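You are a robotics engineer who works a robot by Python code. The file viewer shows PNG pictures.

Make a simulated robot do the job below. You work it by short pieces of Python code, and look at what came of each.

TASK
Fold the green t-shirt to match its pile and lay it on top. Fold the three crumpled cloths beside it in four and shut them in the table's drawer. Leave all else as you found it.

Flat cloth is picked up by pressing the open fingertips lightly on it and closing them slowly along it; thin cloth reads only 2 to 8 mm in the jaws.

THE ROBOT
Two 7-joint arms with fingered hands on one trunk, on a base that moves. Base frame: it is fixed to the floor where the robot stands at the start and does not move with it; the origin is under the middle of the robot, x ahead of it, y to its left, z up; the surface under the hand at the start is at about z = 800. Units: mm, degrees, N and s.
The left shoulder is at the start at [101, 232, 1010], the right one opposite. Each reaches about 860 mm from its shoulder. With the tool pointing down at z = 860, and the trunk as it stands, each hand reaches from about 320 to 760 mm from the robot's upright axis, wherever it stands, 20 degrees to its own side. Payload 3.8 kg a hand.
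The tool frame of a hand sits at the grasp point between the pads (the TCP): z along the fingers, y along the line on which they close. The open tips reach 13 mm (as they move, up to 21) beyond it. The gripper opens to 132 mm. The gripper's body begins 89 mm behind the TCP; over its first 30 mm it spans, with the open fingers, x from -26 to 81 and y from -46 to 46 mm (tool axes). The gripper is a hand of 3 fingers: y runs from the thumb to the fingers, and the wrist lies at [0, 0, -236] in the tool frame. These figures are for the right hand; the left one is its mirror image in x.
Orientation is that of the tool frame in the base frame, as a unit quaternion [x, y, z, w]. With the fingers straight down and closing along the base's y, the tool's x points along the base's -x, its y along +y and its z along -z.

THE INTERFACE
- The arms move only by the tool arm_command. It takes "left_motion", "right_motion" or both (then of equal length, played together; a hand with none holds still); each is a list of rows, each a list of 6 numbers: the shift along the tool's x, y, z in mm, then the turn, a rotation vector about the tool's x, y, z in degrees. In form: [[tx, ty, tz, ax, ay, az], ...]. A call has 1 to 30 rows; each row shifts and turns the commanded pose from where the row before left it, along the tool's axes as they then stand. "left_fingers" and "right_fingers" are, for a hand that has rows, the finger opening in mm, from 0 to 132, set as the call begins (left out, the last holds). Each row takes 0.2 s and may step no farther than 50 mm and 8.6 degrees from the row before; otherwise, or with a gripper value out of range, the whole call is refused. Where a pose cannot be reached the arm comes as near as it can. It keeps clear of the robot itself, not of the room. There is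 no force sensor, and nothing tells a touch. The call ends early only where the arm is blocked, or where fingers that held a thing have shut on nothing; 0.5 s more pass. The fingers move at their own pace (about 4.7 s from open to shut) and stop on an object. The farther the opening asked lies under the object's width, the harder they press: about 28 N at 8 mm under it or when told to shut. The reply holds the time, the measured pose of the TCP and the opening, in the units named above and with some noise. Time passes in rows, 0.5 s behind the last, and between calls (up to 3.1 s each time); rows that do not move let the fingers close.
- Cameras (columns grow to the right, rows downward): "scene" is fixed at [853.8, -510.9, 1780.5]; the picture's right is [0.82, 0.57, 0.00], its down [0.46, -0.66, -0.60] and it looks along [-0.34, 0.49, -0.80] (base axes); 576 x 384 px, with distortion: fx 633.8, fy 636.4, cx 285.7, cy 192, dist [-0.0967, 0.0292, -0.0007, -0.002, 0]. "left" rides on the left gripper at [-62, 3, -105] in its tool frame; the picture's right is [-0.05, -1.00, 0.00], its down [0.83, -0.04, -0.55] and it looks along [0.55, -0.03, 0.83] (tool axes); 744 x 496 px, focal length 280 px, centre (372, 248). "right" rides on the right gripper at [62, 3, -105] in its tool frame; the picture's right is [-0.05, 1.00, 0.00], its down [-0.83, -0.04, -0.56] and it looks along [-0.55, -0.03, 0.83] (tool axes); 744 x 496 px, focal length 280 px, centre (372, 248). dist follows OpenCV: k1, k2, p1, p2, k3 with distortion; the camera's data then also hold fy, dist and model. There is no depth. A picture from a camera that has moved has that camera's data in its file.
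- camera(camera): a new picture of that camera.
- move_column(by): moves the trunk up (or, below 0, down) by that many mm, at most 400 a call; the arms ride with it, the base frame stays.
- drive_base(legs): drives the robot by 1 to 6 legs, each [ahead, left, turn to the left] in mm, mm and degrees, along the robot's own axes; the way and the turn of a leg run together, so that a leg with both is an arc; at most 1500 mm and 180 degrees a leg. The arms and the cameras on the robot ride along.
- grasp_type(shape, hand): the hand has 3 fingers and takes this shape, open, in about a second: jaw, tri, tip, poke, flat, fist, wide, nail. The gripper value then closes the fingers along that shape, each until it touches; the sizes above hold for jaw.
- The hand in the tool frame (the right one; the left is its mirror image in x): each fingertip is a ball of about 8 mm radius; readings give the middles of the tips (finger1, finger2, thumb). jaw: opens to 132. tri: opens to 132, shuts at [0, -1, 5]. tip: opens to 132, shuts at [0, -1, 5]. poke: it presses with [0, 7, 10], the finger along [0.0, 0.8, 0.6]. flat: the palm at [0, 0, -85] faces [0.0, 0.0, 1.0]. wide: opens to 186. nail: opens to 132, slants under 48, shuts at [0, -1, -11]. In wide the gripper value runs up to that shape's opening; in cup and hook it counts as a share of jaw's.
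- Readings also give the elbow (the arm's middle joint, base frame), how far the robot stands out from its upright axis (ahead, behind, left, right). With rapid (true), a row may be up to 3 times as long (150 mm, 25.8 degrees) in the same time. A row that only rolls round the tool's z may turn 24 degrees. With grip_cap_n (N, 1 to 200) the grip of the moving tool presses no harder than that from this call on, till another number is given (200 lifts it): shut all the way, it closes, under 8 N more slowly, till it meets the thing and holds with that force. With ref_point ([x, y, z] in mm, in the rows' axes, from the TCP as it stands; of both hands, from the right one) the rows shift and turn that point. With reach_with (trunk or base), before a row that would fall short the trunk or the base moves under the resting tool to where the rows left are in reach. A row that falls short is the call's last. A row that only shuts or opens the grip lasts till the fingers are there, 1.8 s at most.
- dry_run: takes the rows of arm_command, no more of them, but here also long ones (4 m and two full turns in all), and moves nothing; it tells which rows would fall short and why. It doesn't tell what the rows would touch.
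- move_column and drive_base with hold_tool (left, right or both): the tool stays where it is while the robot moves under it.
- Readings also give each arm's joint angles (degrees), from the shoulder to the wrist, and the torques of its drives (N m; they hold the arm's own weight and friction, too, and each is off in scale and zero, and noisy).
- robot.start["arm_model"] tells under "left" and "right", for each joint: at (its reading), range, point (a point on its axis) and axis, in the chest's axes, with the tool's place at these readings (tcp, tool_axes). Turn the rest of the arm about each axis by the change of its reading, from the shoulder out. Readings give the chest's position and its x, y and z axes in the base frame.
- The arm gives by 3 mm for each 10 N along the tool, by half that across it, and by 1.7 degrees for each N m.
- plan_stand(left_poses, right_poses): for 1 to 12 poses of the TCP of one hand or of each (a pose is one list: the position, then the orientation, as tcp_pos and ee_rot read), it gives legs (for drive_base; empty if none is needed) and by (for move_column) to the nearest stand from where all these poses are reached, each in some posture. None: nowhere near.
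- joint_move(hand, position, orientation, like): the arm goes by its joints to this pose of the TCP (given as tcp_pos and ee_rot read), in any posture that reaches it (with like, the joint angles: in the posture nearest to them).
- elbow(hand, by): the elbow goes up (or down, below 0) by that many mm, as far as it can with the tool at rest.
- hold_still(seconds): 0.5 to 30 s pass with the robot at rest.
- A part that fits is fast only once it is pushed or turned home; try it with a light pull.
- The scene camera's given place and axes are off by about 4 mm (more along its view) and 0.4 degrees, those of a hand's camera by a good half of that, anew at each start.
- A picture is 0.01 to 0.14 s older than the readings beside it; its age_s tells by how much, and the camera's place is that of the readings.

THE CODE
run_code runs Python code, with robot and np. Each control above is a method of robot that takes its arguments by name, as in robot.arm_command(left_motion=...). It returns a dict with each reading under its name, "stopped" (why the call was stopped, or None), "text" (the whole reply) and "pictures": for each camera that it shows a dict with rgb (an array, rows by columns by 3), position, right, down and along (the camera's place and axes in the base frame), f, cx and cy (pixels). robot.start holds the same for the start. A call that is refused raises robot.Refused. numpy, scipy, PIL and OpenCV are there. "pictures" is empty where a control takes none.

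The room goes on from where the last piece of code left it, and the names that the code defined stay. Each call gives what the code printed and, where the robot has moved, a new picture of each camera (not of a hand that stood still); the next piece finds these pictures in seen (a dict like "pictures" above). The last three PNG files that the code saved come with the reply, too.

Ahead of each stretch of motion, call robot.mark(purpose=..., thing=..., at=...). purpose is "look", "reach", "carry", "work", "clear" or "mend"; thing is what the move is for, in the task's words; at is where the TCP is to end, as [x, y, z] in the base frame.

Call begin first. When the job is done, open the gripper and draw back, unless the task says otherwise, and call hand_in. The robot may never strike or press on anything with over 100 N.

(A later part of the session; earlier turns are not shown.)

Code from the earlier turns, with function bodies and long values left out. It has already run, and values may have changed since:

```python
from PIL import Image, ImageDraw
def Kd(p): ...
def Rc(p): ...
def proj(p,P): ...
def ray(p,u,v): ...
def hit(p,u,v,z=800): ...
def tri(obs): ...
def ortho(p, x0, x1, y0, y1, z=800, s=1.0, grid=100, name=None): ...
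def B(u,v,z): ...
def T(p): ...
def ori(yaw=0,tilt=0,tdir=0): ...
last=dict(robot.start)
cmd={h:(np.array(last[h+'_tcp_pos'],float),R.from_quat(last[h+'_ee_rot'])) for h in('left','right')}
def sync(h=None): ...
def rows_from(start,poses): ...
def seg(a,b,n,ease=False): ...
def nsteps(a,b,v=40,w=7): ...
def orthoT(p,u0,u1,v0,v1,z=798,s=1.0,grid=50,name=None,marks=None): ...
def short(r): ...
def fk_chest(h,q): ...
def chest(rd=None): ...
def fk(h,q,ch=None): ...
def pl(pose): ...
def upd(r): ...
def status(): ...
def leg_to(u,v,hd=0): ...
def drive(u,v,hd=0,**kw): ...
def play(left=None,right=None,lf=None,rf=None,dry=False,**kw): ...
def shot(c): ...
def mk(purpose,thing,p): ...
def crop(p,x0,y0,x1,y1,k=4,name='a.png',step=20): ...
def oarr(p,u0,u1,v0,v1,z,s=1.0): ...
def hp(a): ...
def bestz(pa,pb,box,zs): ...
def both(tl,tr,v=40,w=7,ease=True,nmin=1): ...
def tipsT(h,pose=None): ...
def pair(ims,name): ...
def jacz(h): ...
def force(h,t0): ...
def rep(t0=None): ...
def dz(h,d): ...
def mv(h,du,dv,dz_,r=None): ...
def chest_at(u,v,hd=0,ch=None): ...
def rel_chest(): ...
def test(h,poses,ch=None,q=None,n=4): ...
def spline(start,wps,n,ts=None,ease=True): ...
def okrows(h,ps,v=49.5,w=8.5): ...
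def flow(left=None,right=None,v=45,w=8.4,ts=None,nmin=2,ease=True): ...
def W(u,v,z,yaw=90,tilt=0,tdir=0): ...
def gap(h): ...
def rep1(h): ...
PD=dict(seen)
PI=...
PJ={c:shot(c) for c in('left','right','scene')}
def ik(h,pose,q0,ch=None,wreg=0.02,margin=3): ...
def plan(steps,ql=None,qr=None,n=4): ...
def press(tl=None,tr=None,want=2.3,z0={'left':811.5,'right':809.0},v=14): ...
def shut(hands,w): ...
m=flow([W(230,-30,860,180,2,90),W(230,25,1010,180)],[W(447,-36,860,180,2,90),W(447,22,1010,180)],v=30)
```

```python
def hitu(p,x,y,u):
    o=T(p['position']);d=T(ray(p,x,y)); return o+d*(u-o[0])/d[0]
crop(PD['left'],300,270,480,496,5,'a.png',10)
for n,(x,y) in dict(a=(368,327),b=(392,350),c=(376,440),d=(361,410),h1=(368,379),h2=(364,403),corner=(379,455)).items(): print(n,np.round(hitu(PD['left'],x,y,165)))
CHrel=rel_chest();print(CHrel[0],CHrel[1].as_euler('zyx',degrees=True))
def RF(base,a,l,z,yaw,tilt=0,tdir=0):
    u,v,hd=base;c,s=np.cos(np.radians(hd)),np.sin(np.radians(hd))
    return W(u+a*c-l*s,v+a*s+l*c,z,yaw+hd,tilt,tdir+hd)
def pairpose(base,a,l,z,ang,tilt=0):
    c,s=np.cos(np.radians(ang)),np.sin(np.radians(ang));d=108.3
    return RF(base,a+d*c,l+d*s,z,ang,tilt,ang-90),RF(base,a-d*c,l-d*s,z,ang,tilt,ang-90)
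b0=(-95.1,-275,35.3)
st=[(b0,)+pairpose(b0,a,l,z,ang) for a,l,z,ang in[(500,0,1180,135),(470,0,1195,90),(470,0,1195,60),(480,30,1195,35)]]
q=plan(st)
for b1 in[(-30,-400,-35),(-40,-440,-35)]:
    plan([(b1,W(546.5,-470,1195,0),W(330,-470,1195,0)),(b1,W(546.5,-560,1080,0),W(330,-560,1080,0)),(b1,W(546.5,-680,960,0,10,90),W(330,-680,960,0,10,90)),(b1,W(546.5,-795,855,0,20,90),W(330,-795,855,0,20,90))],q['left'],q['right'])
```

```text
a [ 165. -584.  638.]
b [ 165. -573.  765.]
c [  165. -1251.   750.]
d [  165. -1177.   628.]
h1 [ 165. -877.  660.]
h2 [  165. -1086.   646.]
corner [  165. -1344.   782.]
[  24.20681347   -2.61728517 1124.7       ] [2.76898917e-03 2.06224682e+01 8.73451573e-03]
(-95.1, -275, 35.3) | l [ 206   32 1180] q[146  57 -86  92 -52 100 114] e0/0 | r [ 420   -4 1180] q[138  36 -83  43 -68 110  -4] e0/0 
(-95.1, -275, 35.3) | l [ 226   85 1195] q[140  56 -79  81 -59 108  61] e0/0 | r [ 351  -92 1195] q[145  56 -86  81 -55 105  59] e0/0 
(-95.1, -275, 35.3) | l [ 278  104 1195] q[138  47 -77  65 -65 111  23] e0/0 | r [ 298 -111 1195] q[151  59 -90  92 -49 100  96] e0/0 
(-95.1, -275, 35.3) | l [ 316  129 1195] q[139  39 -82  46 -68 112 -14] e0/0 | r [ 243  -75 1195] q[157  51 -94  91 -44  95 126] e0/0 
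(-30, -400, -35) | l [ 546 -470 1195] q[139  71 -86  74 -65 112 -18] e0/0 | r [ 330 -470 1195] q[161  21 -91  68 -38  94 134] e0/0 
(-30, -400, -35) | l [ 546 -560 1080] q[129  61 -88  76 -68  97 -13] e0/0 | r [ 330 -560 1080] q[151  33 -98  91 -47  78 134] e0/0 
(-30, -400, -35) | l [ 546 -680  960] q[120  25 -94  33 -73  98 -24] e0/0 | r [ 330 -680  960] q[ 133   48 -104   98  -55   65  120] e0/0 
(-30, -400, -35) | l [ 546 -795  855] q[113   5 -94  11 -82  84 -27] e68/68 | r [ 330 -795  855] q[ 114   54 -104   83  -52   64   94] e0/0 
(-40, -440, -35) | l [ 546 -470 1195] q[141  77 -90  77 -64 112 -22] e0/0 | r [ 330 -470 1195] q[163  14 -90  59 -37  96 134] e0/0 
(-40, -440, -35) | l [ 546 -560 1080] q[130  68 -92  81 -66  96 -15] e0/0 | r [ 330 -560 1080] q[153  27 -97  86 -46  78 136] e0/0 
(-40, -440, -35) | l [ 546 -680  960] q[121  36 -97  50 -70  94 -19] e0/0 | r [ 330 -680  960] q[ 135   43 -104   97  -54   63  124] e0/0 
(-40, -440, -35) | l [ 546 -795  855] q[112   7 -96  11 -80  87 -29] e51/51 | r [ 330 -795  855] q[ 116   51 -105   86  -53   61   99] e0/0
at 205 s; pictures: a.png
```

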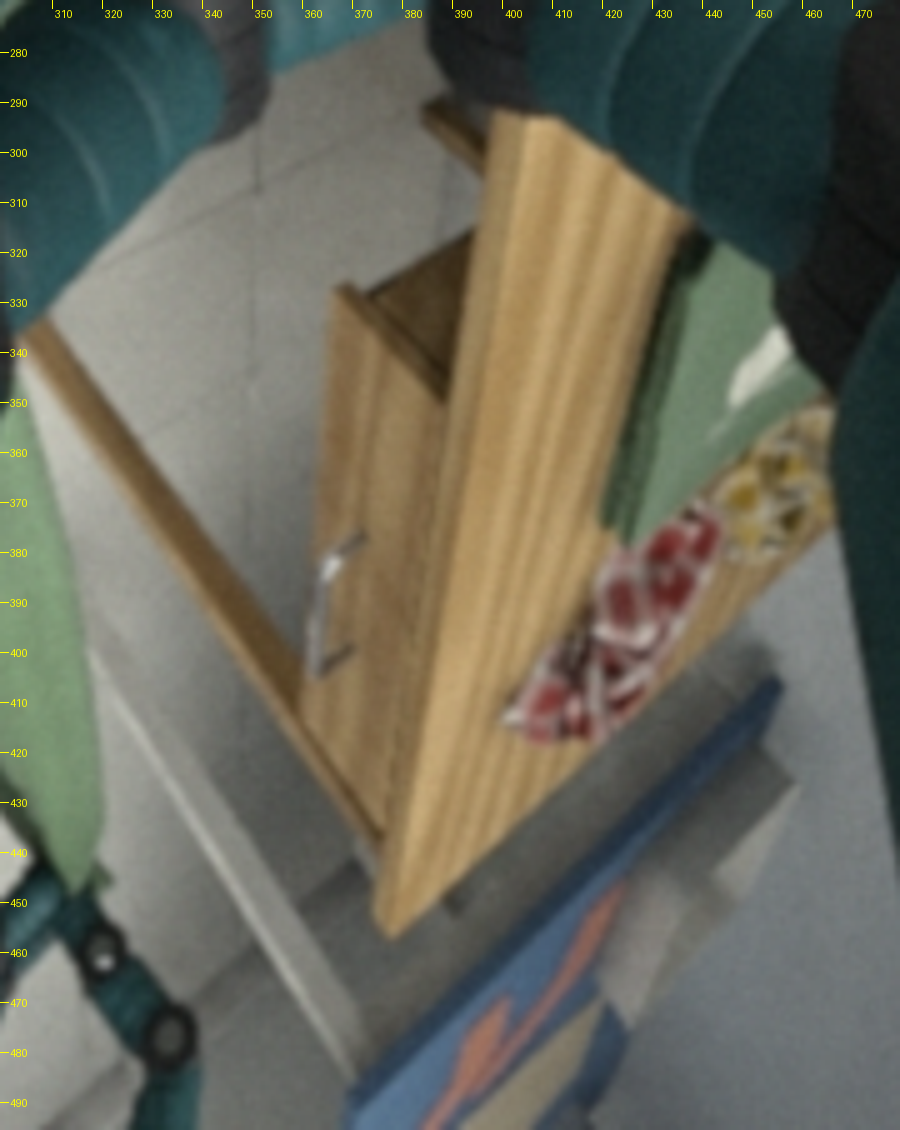

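```python
pair([crop(PJ['scene'],0,120,130,330,5,None),crop(PJ['left'],0,90,300,330,3,None)],'a.png')
pair([crop(PJ['right'],480,100,744,360,3,None),crop(PI['scene'],0,120,130,330,4,None)],'b.png')
print(np.round(T(PJ['left']['position'])),np.round(T(PJ['right']['position'])))
X,e=tri([(PJ['left'],213,150),(PJ['scene'],48,185)]);print(np.round(T(X),1),e)
X,e=tri([(PJ['right'],590,161),(PJ['scene'],5,275)]);print(np.round(T(X),1),e)
X,e=tri([(PJ['left'],213,148),(PI['left'],212,132)]);print(np.round(T(X),1),e)
```

```text
[  0. 190. 937.] [ 117. -424.  936.]
[-300.4   30.4  384.5] [array([-1. ,  0.4]), array([0.7, 0.3])]
[ 284.3 -473.5 1129.9] [array([nan, nan]), array([-20.5,   3.8])]
[ 4998.4  2720.  10079.5] [array([nan, nan]), array([nan, nan])]
at 205 s; pictures: a.png, b.png
```

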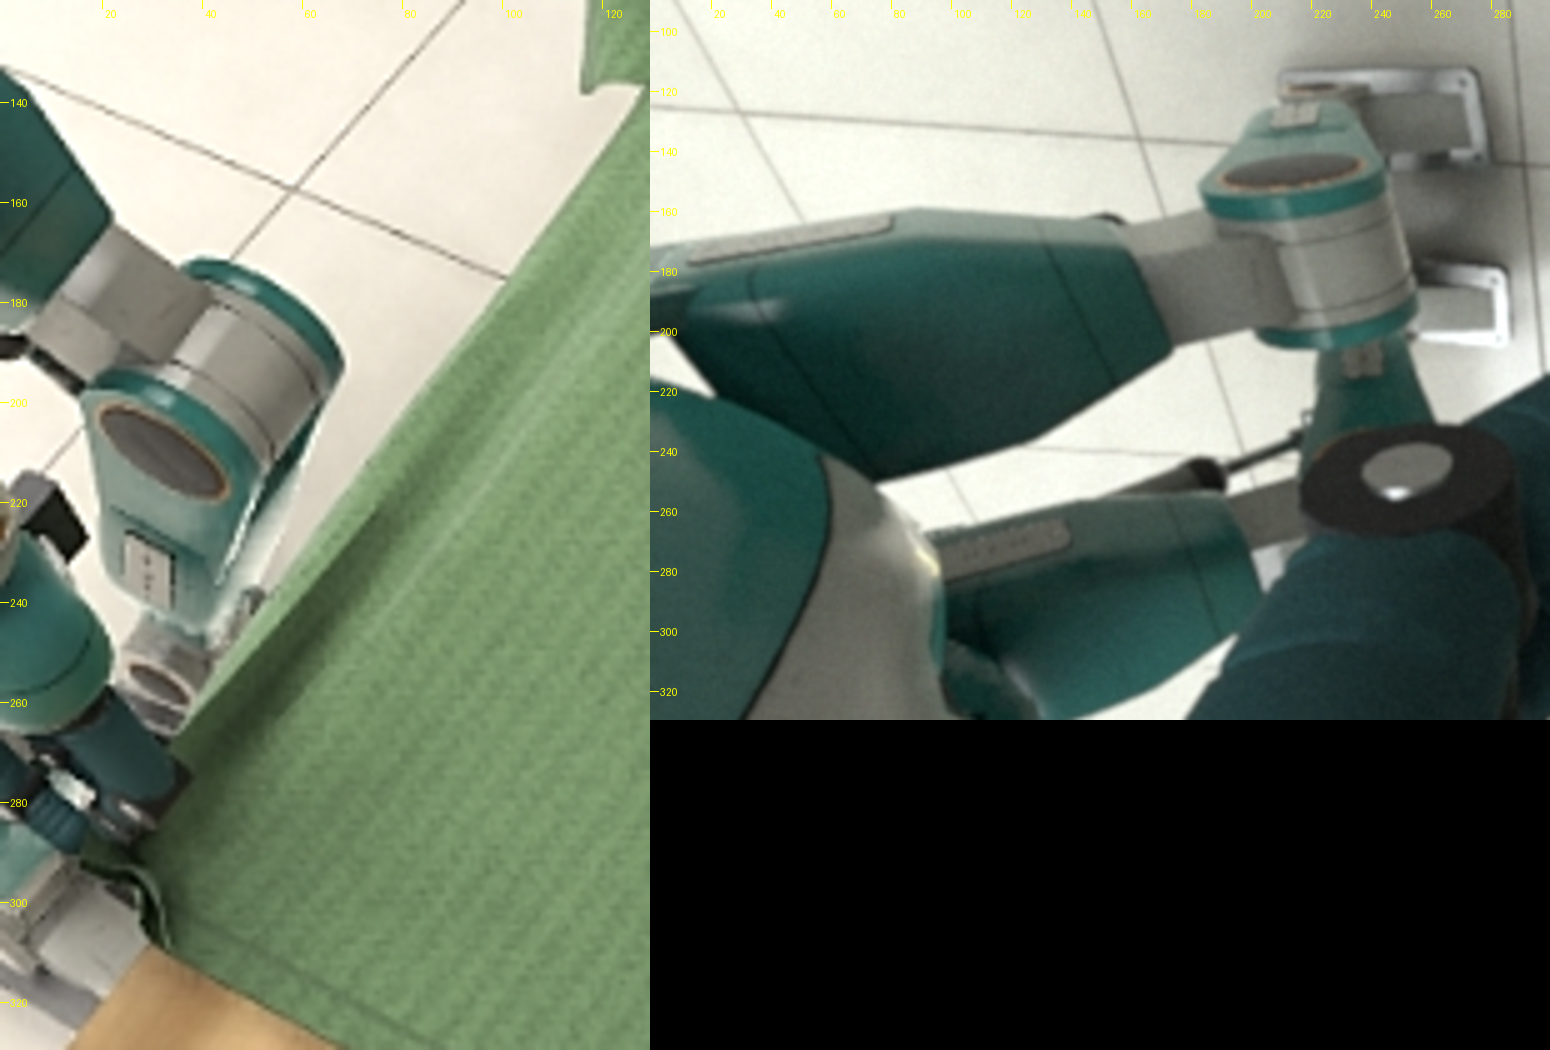

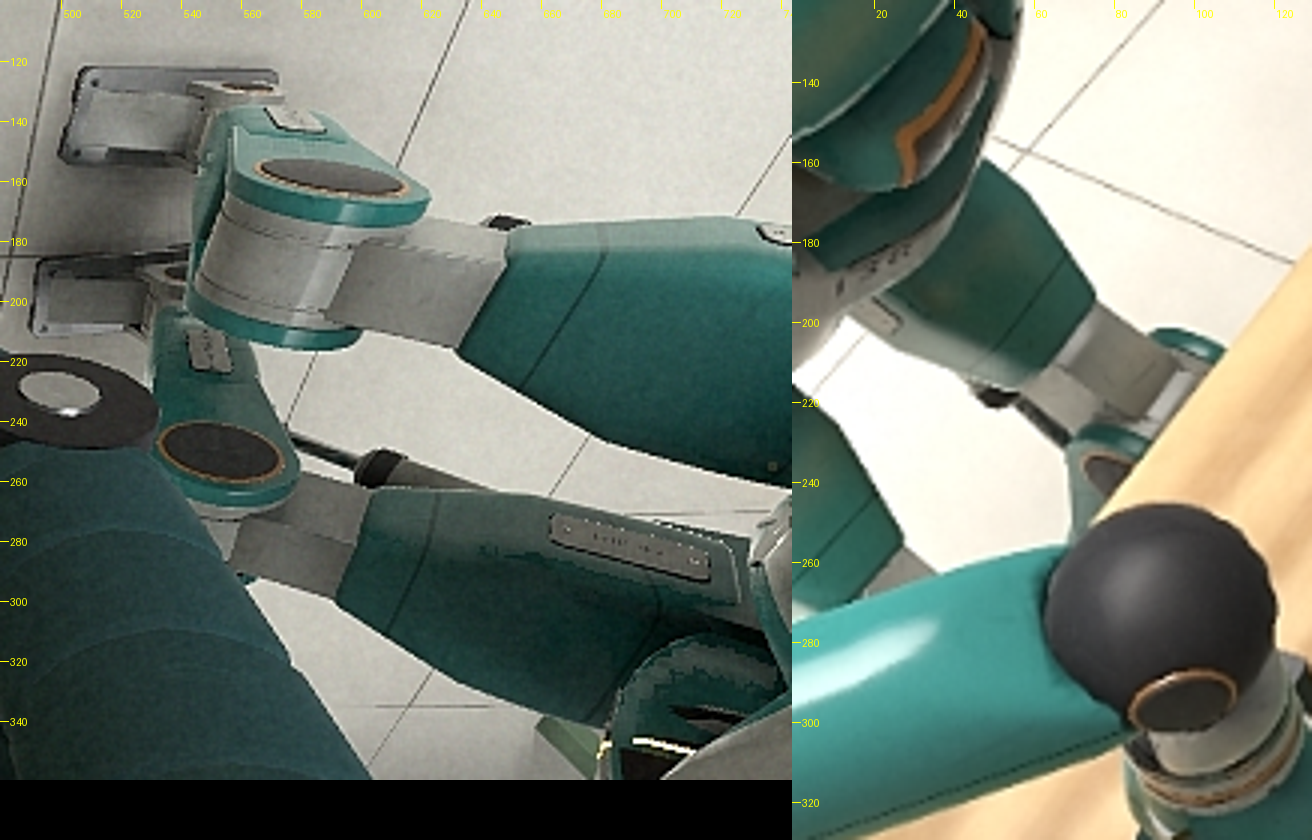

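```python
x,y,hd=last['robot x, y, heading']; b=T([x,y,0]); b0=(b[0],b[1],hd-9.2)
def toRF(base,p):
    q=T(p);c,s=np.cos(np.radians(base[2])),np.sin(np.radians(base[2]));d=q[:2]-base[:2]
    return np.array([d[0]*c+d[1]*s,-d[0]*s+d[1]*c,q[2]])
c0=toRF(b0,(cmd['left'][0]+cmd['right'][0])/2); a0=180-b0[2]; print(c0,a0)
def turnpath(n):
    L=[];Rr=[]
    for i in range(1,n+1):
        t=i/n; s=0.5*t+0.5*(0.5-0.5*np.cos(np.pi*t)); s2=min(1,2.5*t); s2=s2*(2-s2)
        ang=a0+(40-a0)*s
        l,r_=pairpose(b0,c0[0]+(455-c0[0])*s2,c0[1]+(40-c0[1])*s,c0[2]+(1172-c0[2])*s2,ang)
        L.append(l);Rr.append(r_)
    return L,Rr
L,Rr=turnpath(20); print(okrows('left',L),okrows('right',Rr),np.round(T(L[0][0])),np.round(T(Rr[0][0])))
if play(left=L,right=Rr,dry=True):
    mk('carry','green t-shirt',B(440,-790,850))
    play(left=L,right=Rr); status(); print(gap('left'),gap('right'))
```

```text
[ 526.80930241   -7.49459125 1140.        ] 144.7
True True [ 217.   20. 1147.] [ 433.    9. 1147.]
dry: every row is in reach
t 210.3 base uv [ -95.2 -275. ] hd 35.3 chest [ -75. -264. 1125.] travel [-422.0, 59.0]
left tcpT [ 279.9  124.6 1174. ] cmd [ 280.6  125.3 1172. ] w 10.0 q [137.  49. -82.  66. -65. 107.  -0.]
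right tcpT [ 224.9  -84.2 1174.7] cmd [ 225.7  -84.2 1172. ] w 9.4 q [154.  52. -91.  98. -45.  92. 126.]
21.8 20.1
at 210 s; pictures: scene, right, left
```

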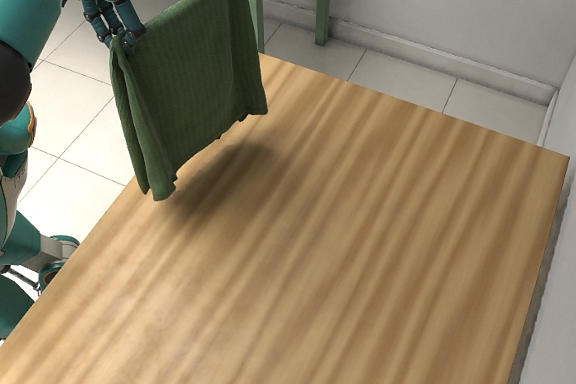

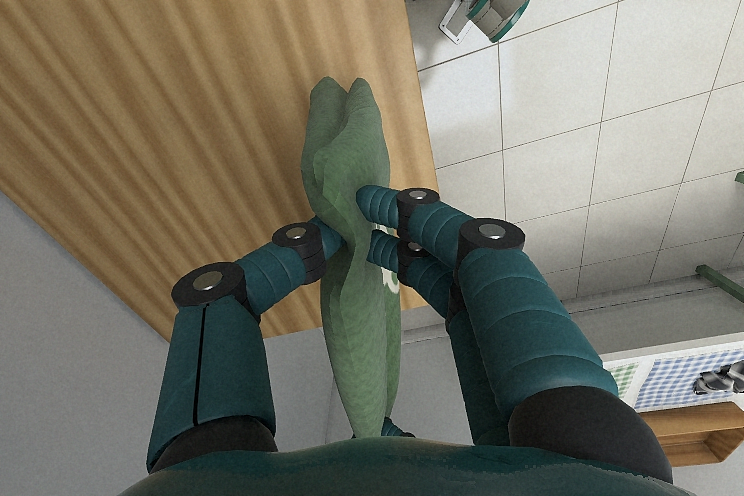

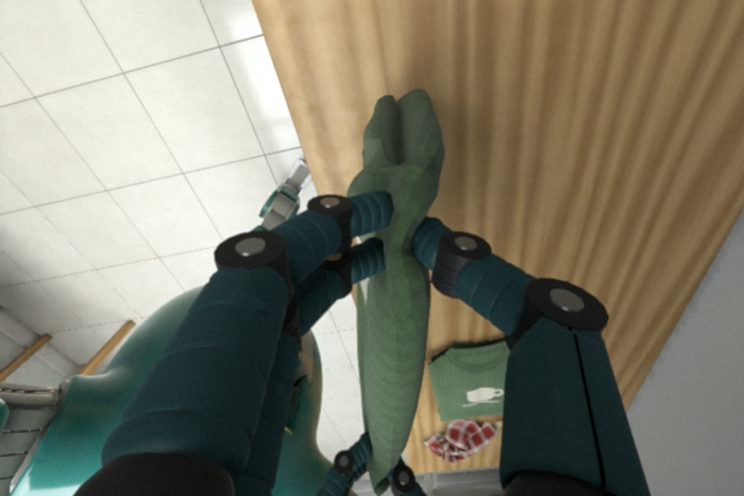

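```python
b1=(-25,-295,-40)
mid=toRF(b1,B(438,-380,1172)); print(mid)
l,r_=pairpose(b0,mid[0],mid[1],1172,40)
q=plan([(b0,l,r_)])
def PP_(v,z,t=0,u=438): return W(u+108.3,v,z,0,t,90),W(u-108.3,v,z,0,t,90)
q=plan([(b1,)+PP_(-380,1172),(b1,)+PP_(-490,1148),(b1,)+PP_(-610,1050)],q['left'],q['right'])
b2=(-25,-540,-40)
plan([(b2,)+PP_(-610,1050),(b2,)+PP_(-720,940,10),(b2,)+PP_(-790,856,22)],q['left'],q['right'])
m=flow([l],[r_],v=35)
if play(**m,dry=True):
    play(**m)
    r=drive(*b1); status(); print(gap('left'),gap('right'))
    PZ={c:shot(c) for c in('left','right','scene')}
    pair([orthoT(PZ['left'],200,700,-950,-250,z=824,s=1.2,grid=50),orthoT(PZ['right'],200,700,-950,-250,z=822,s=1.2,grid=50)],'c.png')
```

```text
[ 409.31552399  232.49688562 1172.        ]
(np.float64(-95.09603613839114), np.float64(-275.0338959306031), 35.3) | l [ 132  256 1172] q[134  78 -82  83 -66 111 -12] e0/0 | r [  77   46 1172] q[159  20 -88  70 -41  92 133] e0/0 
(-25, -295, -40) | l [ 546 -380 1172] q[134  78 -82  83 -66 111 -12] e0/0 | r [ 330 -380 1172] q[159  20 -88  70 -41  92 133] e0/0 
(-25, -295, -40) | l [ 546 -490 1148] q[132  60 -84  67 -69 107 -12] e0/0 | r [ 330 -490 1148] q[153  33 -92  80 -46  90 126] e0/0 
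(-25, -295, -40) | l [ 546 -610 1050] q[125  38 -86  43 -73  98 -17] e0/0 | r [ 330 -610 1050] q[141  43 -99  89 -56  81 117] e0/0 
(-25, -540, -40) | l [ 546 -610 1050] q[122  86 -85 100 -70  95 -10] e0/0 | r [ 330 -610 1050] q[152  17 -92  84 -48  76 141] e0/0 
(-25, -540, -40) | l [ 546 -720  940] q[115  59 -91  80 -76  92  -6] e0/0 | r [ 330 -720  940] q[ 135   31 -100   97  -57   61  132] e0/0 
(-25, -540, -40) | l [ 546 -790  856] q[110  30 -96  41 -79  98 -17] e0/0 | r [ 330 -790  856] q[ 117   40 -101   93  -57   56  113] e0/0 
dry: every row is in reach
t 216.6 base uv [ -22.7 -295.5] hd -39.4 chest [  -4. -313. 1125.] travel [-422.0, 60.0]
left tcpT [ 550.7 -375.7 1173.1] cmd [ 550.7 -375.7 1173.1] w 9.5 q [138.  78. -87.  82. -64. 110. -14.]
right tcpT [ 334.7 -377.7 1175. ] cmd [ 334.7 -377.7 1175. ] w 8.3 q [158.  19. -86.  69. -43.  94. 134.]
19.8 18.0
at 217 s; pictures: scene, right, left, c.png
```

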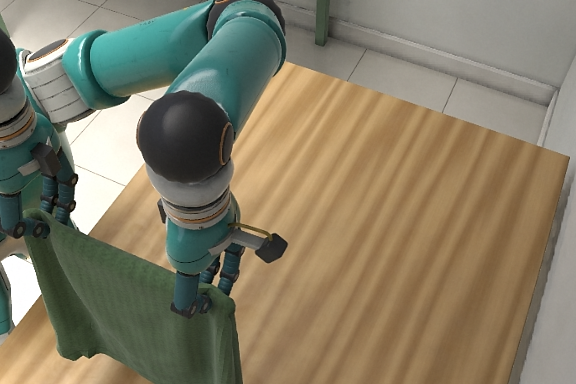

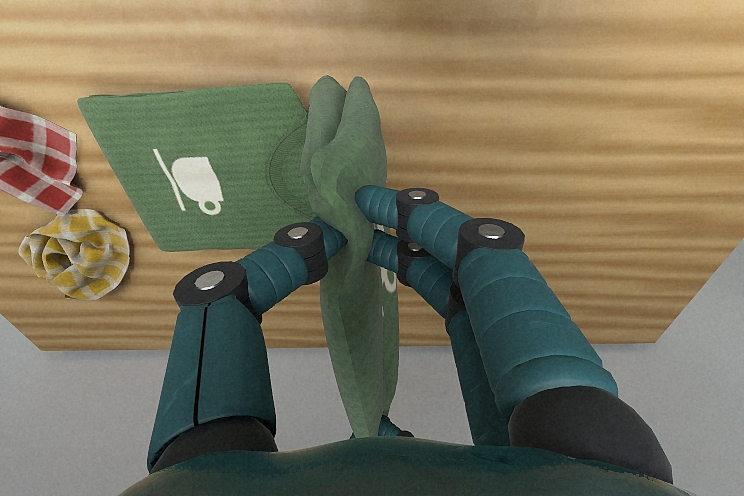

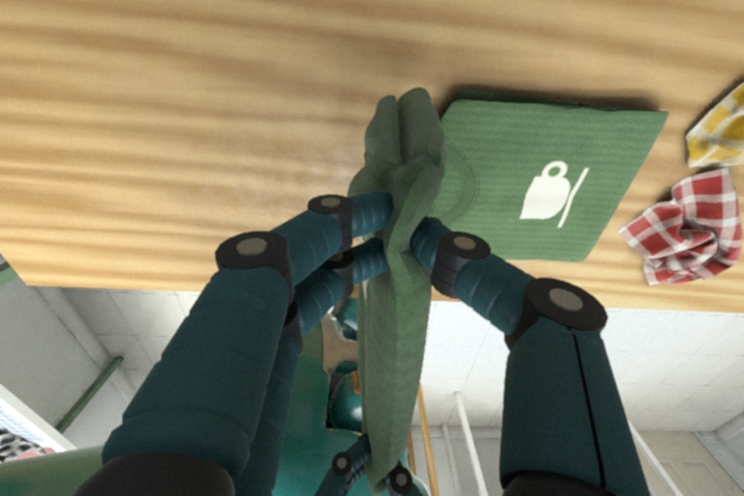

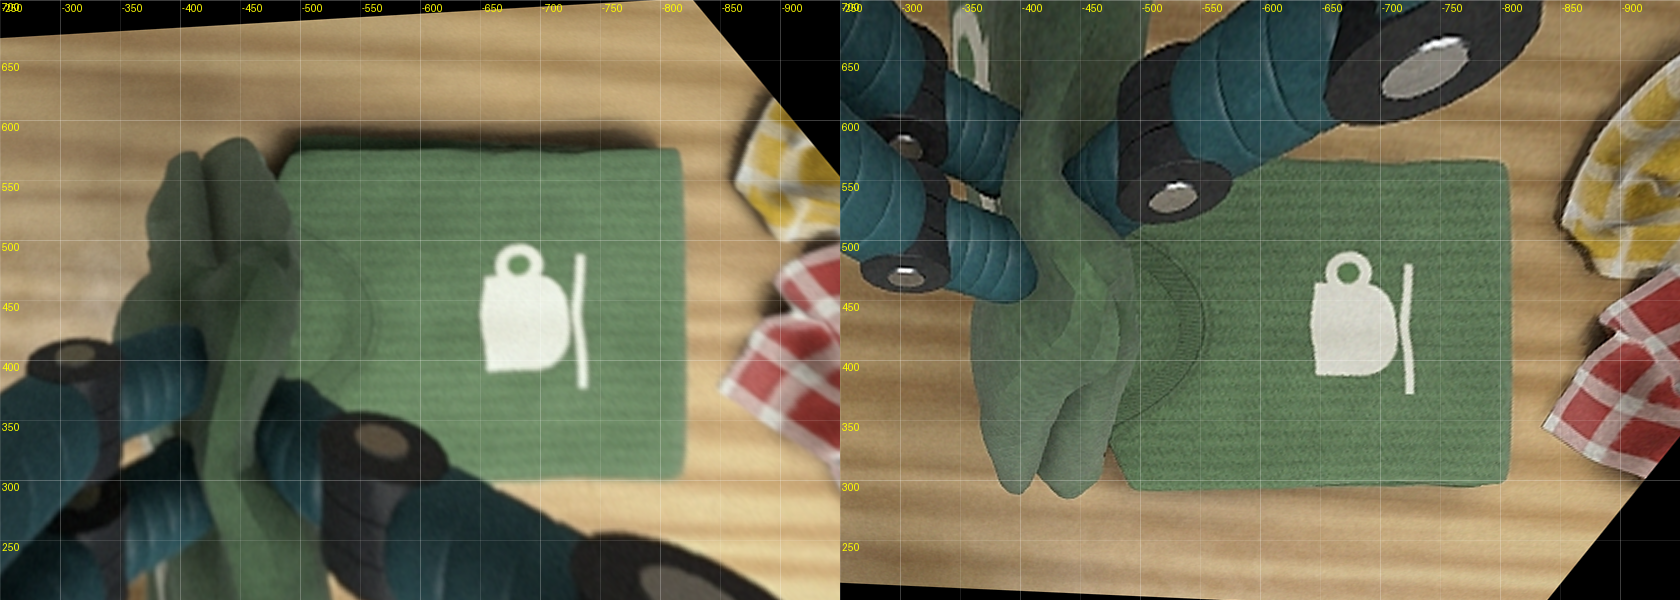

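```python
crop(PZ['scene'],0,190,260,384,5,'a.png')
def PP_(v,z,t=0,u=435): return W(u+108.3,v,z,0,t,90),W(u-108.3,v,z,0,t,90)
wp=[PP_(-410,1153),PP_(-485,1146),PP_(-545,1112),PP_(-612,1055)]
m=flow([w[0] for w in wp],[w[1] for w in wp],v=24)
if play(**m,dry=True):
    play(**m); status(); print(gap('left'),gap('right'))
    Q1={c:shot(c) for c in('left','right','scene')}
    pair([orthoT(Q1['left'],200,700,-950,-350,z=832,s=1.4,grid=50),orthoT(Q1['right'],200,700,-950,-350,z=830,s=1.4,grid=50)],'c.png')
```

```text
dry: every row is in reach
t 222.5 base uv [ -22.7 -295.5] hd -39.4 chest [  -5. -313. 1125.] travel [-422.0, 60.0]
left tcpT [ 542.8 -612.  1054.9] cmd [ 543.3 -612.  1055. ] w 9.4 q [126.  37. -88.  44. -71.  98. -17.]
right tcpT [ 325.9 -612.1 1054.7] cmd [ 326.7 -612.  1055. ] w 8.3 q [139.  46. -95.  91. -59.  84. 120.]
19.8 18.0
at 223 s; pictures: scene, right, left, a.png, c.png
```

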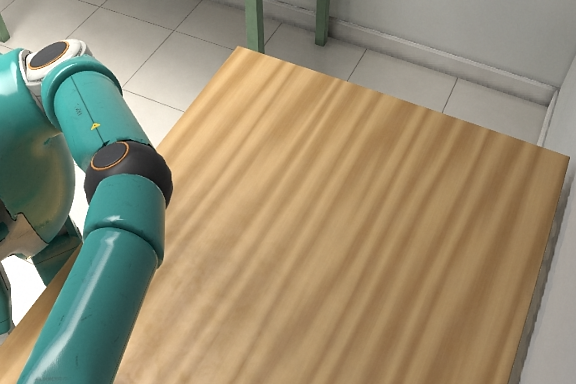

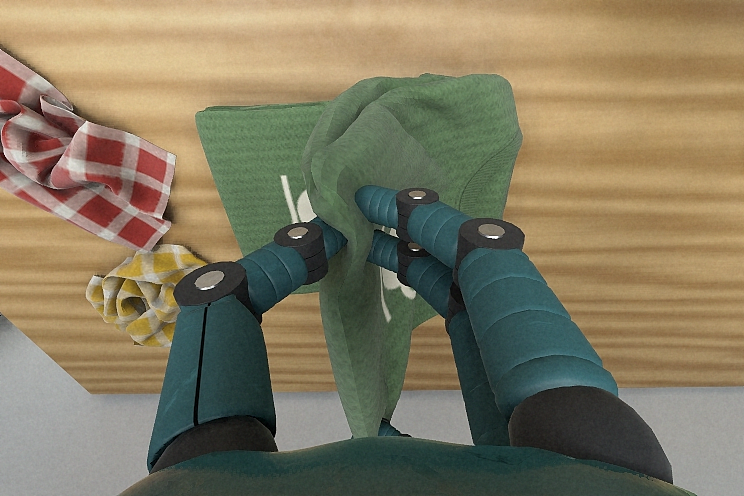

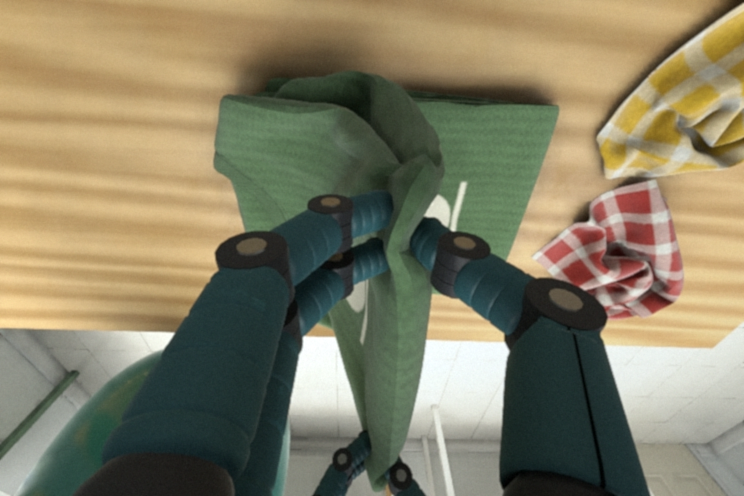

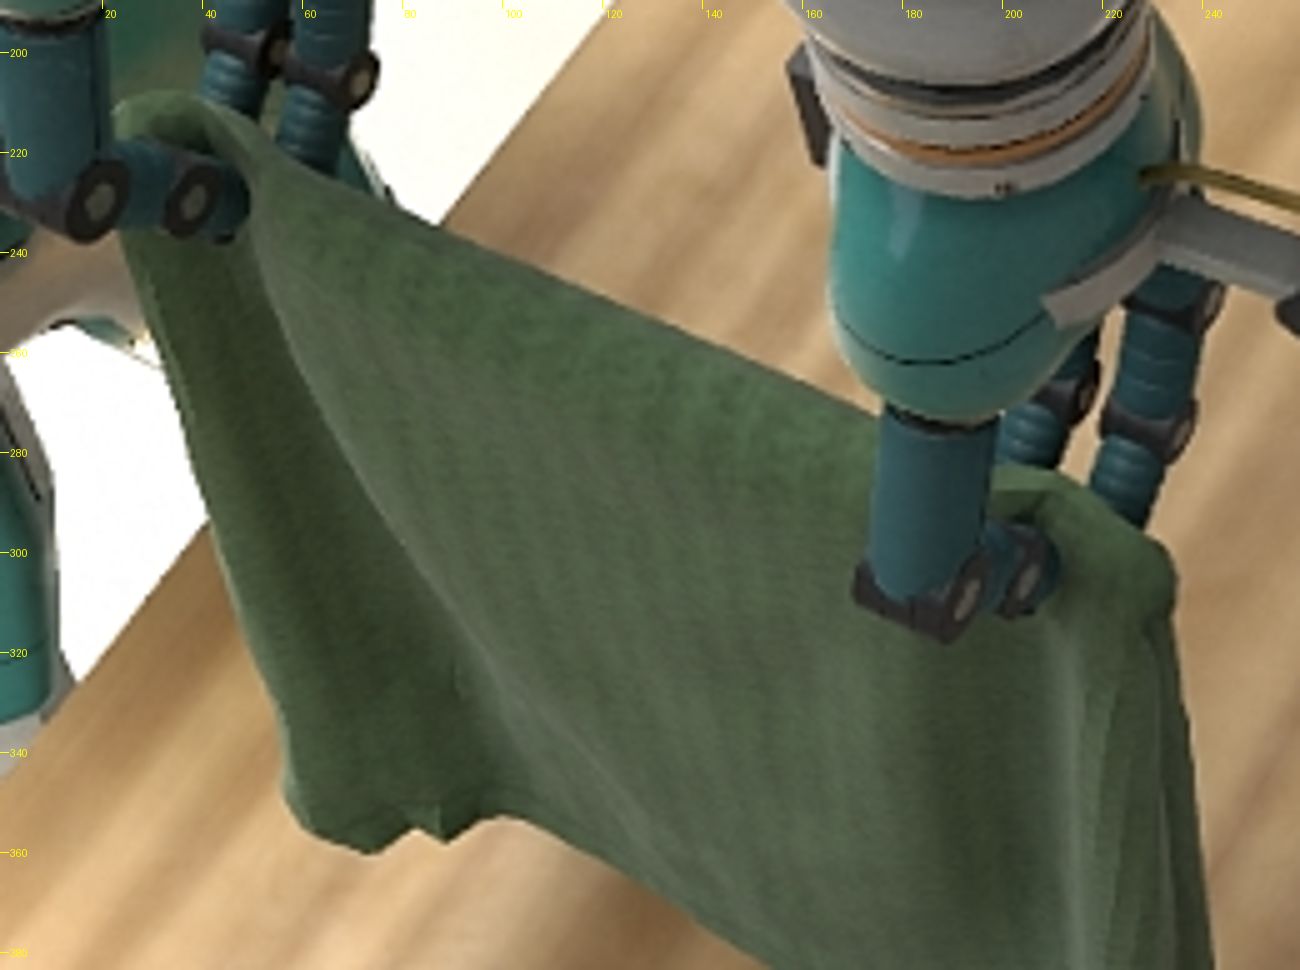

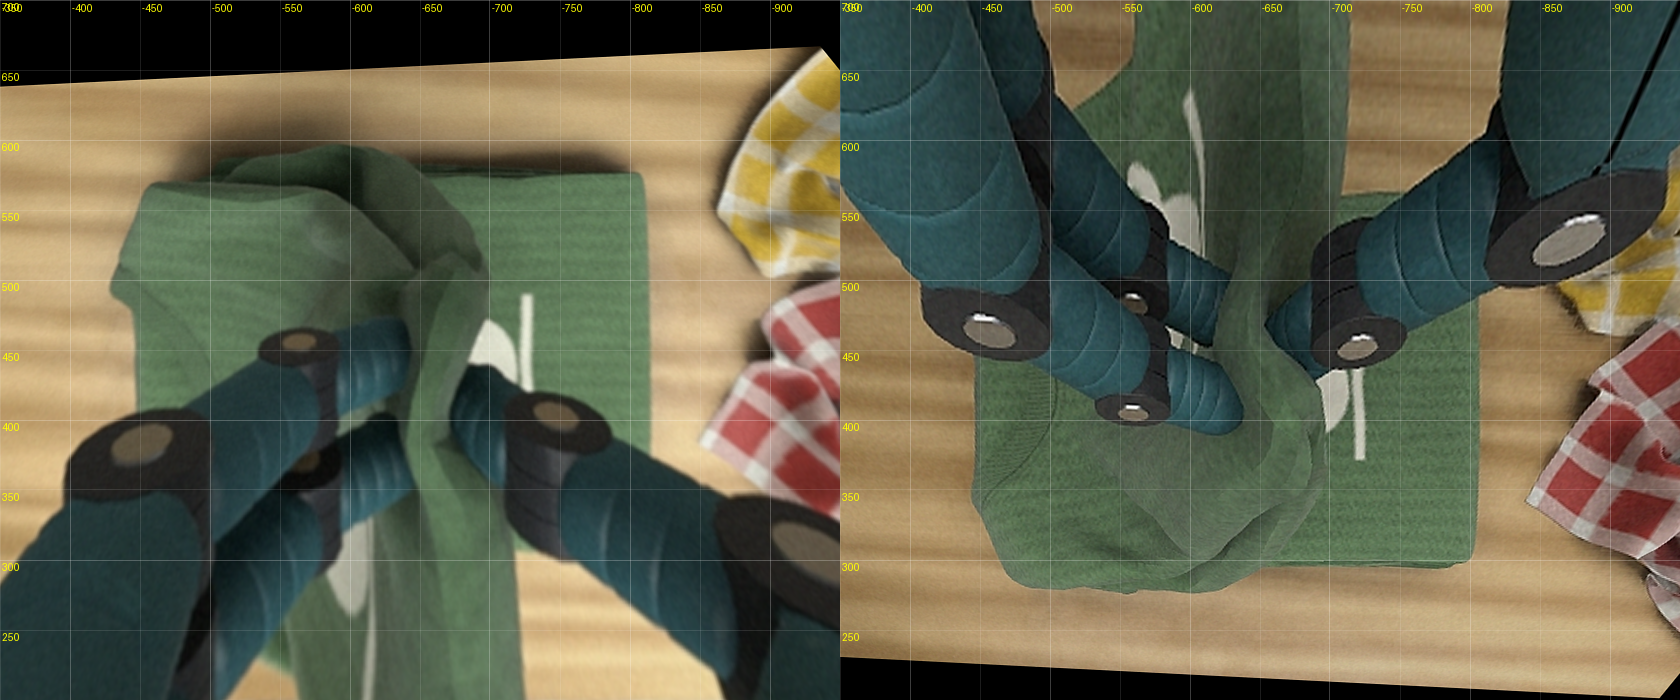

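```python
r=drive(-25,-530,-40,hold_tool='both'); status()
wp=[PP_(-670,1000,4),PP_(-735,935,12),PP_(-782,872,24)]
m=flow([w[0] for w in wp],[w[1] for w in wp],v=22,w=5)
if play(**m,dry=True):
    play(**m); status(); print(gap('left'),gap('right'))
    Q2={c:shot(c) for c in('left','right','scene')}
    pair([orthoT(Q2['left'],200,700,-950,-350,z=835,s=1.4,grid=50),orthoT(Q2['right'],200,700,-950,-350,z=833,s=1.4,grid=50)],'c.png')
```

```text
t 228.7 base uv [ -26.4 -528.1] hd -39.7 chest [  -6. -543. 1125.] travel [-422.0, 60.0]
left tcpT [ 545.5 -604.4 1054.8] cmd [ 545.5 -604.4 1054.8] w 9.5 q [126.  84. -88.  98. -69.  95.  -9.]
right tcpT [ 328.5 -605.1 1055. ] cmd [ 328.5 -605.1 1055. ] w 8.3 q [149.  19. -89.  86. -51.  79. 142.]
dry: every row is in reach
t 232.3 base uv [ -26.4 -528.2] hd -39.7 chest [  -6. -543. 1125.] travel [-422.0, 60.0]
left tcpT [ 542.9 -782.5  873.2] cmd [ 543.3 -782.   872. ] w 9.4 q [111.  26. -98.  36. -77. 101. -19.]
right tcpT [ 326.3 -782.3  871.9] cmd [ 326.7 -782.   872. ] w 7.5 q [114.  43. -95.  94. -58.  60. 114.]
20.2 18.8
at 232 s; pictures: scene, right, left, c.png
```

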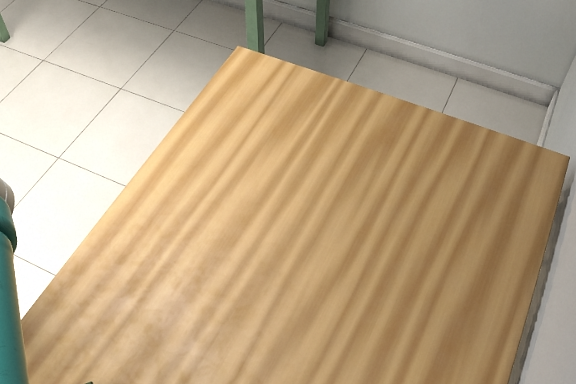

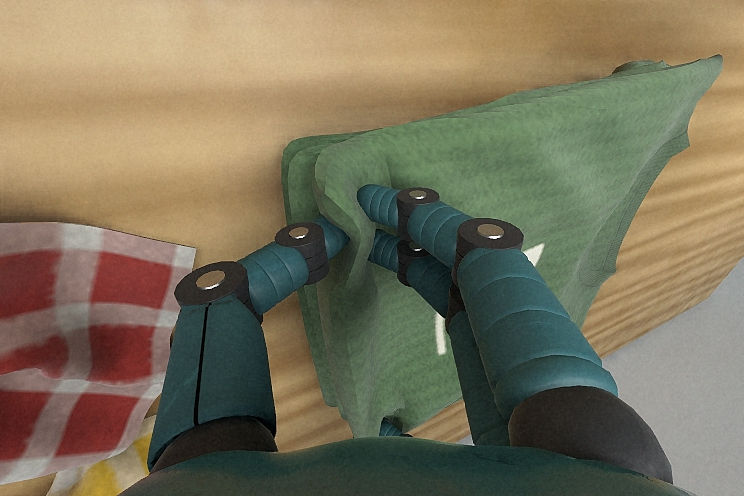

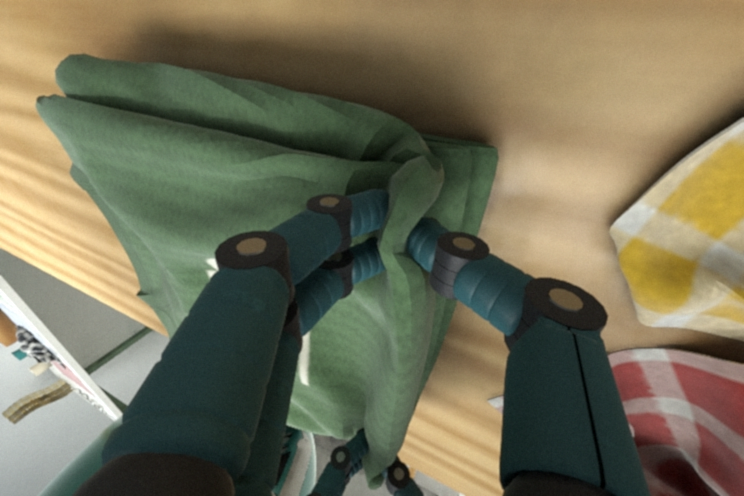

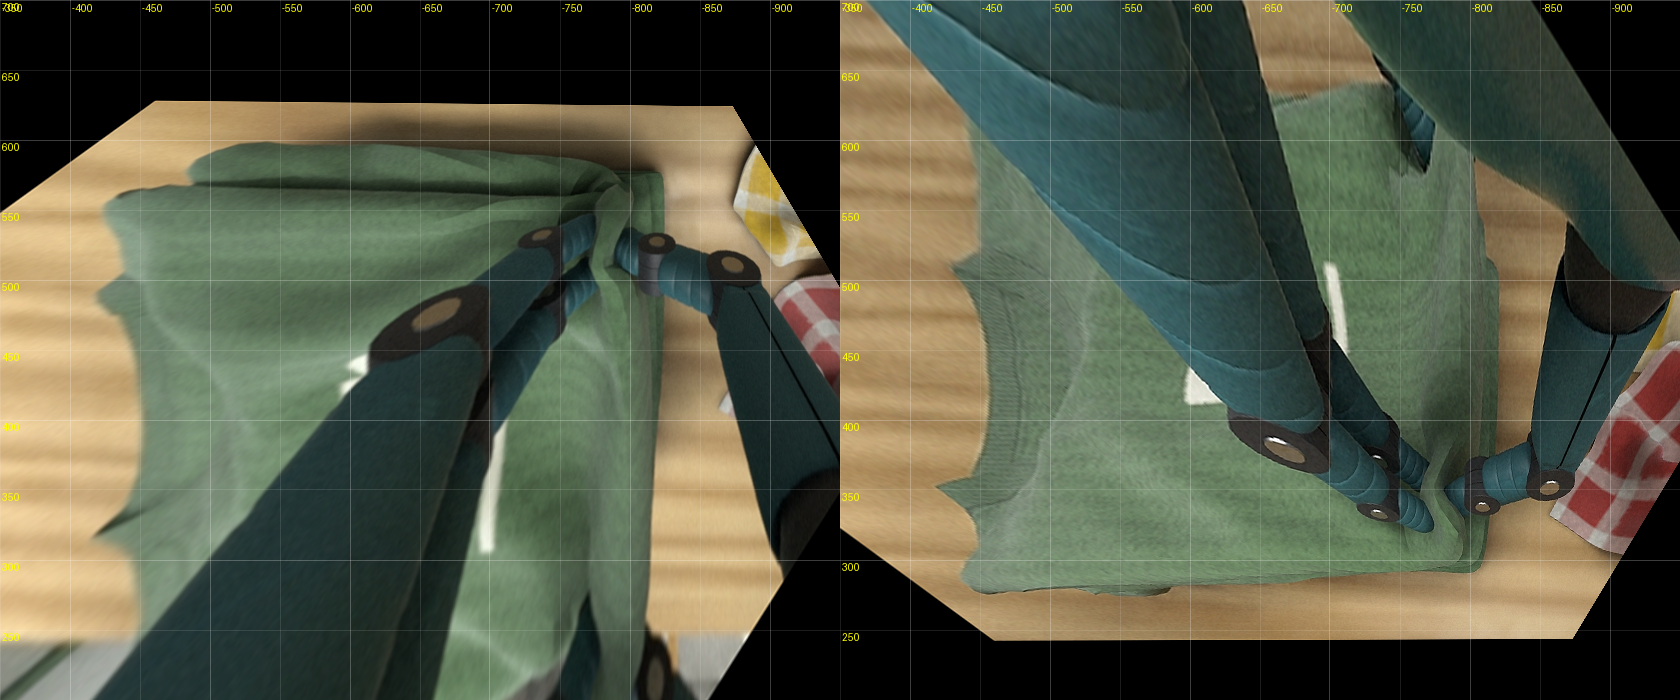

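```python
a=PP_(-794,853,24); play(**flow([a[0]],[a[1]],v=10))
mk('clear','green t-shirt',B(435,-820,960))
def PQ_(v,z,t): return W(543.3,v,z,0,t,-90),W(326.7,v,z,0,t,-90)
a=PQ_(-816,861,6); b=PQ_(-838,862,6); c=PQ_(-835,920,0)
l=seg(cmd['left'],a[0],7)+seg(a[0],b[0],3)+seg(b[0],c[0],3); r_=seg(cmd['right'],a[1],7)+seg(a[1],b[1],3)+seg(b[1],c[1],3)
if play(left=l,right=r_,dry=True):
    play(left=l,right=r_,lf=50,rf=50); status()
    Q3={c:shot(c) for c in('left','right')}
    pair([orthoT(Q3['left'],200,700,-950,-350,z=840,s=1.4,grid=50),orthoT(Q3['right'],200,700,-950,-350,z=838,s=1.4,grid=50)],'c.png')
```

```text
dry: every row is in reach
t 236.6 base uv [ -26.4 -528.2] hd -39.7 chest [  -5. -543. 1124.] travel [-422.0, 60.0]
left tcpT [ 542.8 -835.   920.4] cmd [ 543.3 -835.   920. ] w 49.0 q [115.  41. -90.  58. -74.  83. -11.]
right tcpT [ 326.5 -834.6  920. ] cmd [ 326.7 -835.   920. ] w 49.6 q [ 130.   41. -103.   97.  -68.   68.  126.]
at 237 s; pictures: scene, right, left, c.png
```

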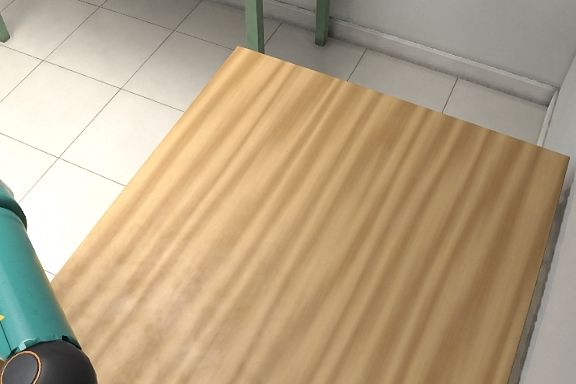

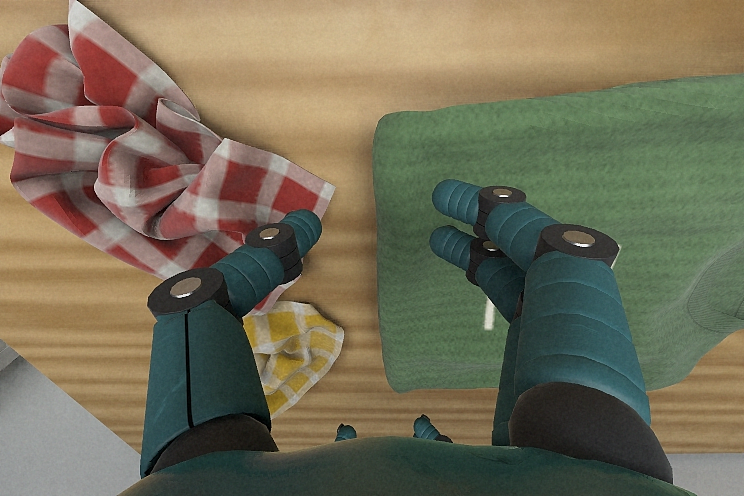

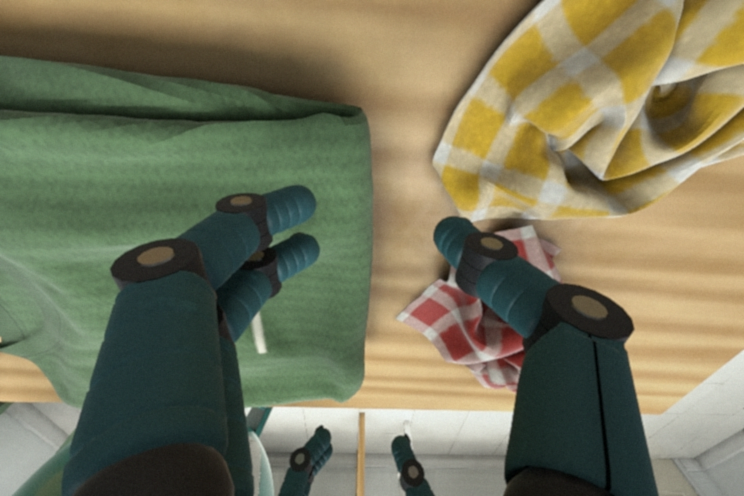

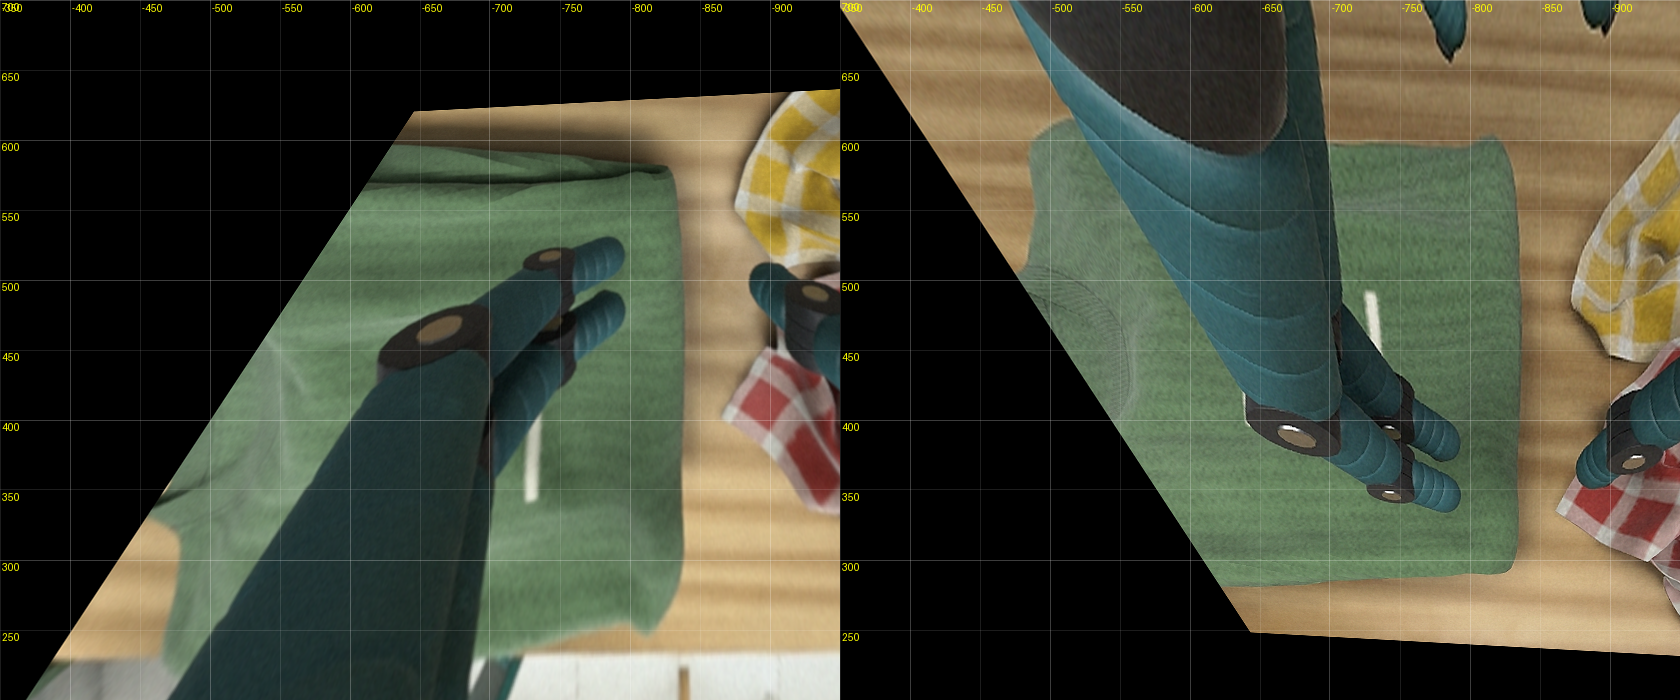

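```python
mk('look','green t-shirt on its pile, and the cloths',B(290,-1020,1110))
m=flow([W(530,-770,1030,0),W(510,-650,1130,0)],[W(310,-920,1030,0),W(280,-1020,1100,0)],v=45)
if play(**m,dry=True):
    play(**m,lf=132,rf=132); upd(robot.hold_still(seconds=0.8)); status()
    Q4={c:shot(c) for c in('left','right')}
    orthoT(Q4['left'],220,680,-900,-400,z=855,s=2.2,grid=50,name='a.png')
    orthoT(Q4['right'],150,800,-1320,-780,z=812,s=2,grid=50,name='b.png')
```

```text
dry: every row is in reach
t 239.5 base uv [ -26.4 -528.2] hd -39.7 chest [  -6. -543. 1125.] travel [-422.0, 60.0]
left tcpT [ 509.3 -650.1 1129.6] cmd [ 510. -650. 1130.] w 130.6 q [133.  75. -84.  91. -64. 103.  -3.]
right tcpT [  279.4 -1020.   1099.7] cmd [  280. -1020.  1100.] w 131.9 q [ 138.   60. -100.   78.  -60.   93.   94.]
at 239 s; pictures: scene, right, left, a.png, b.png
```

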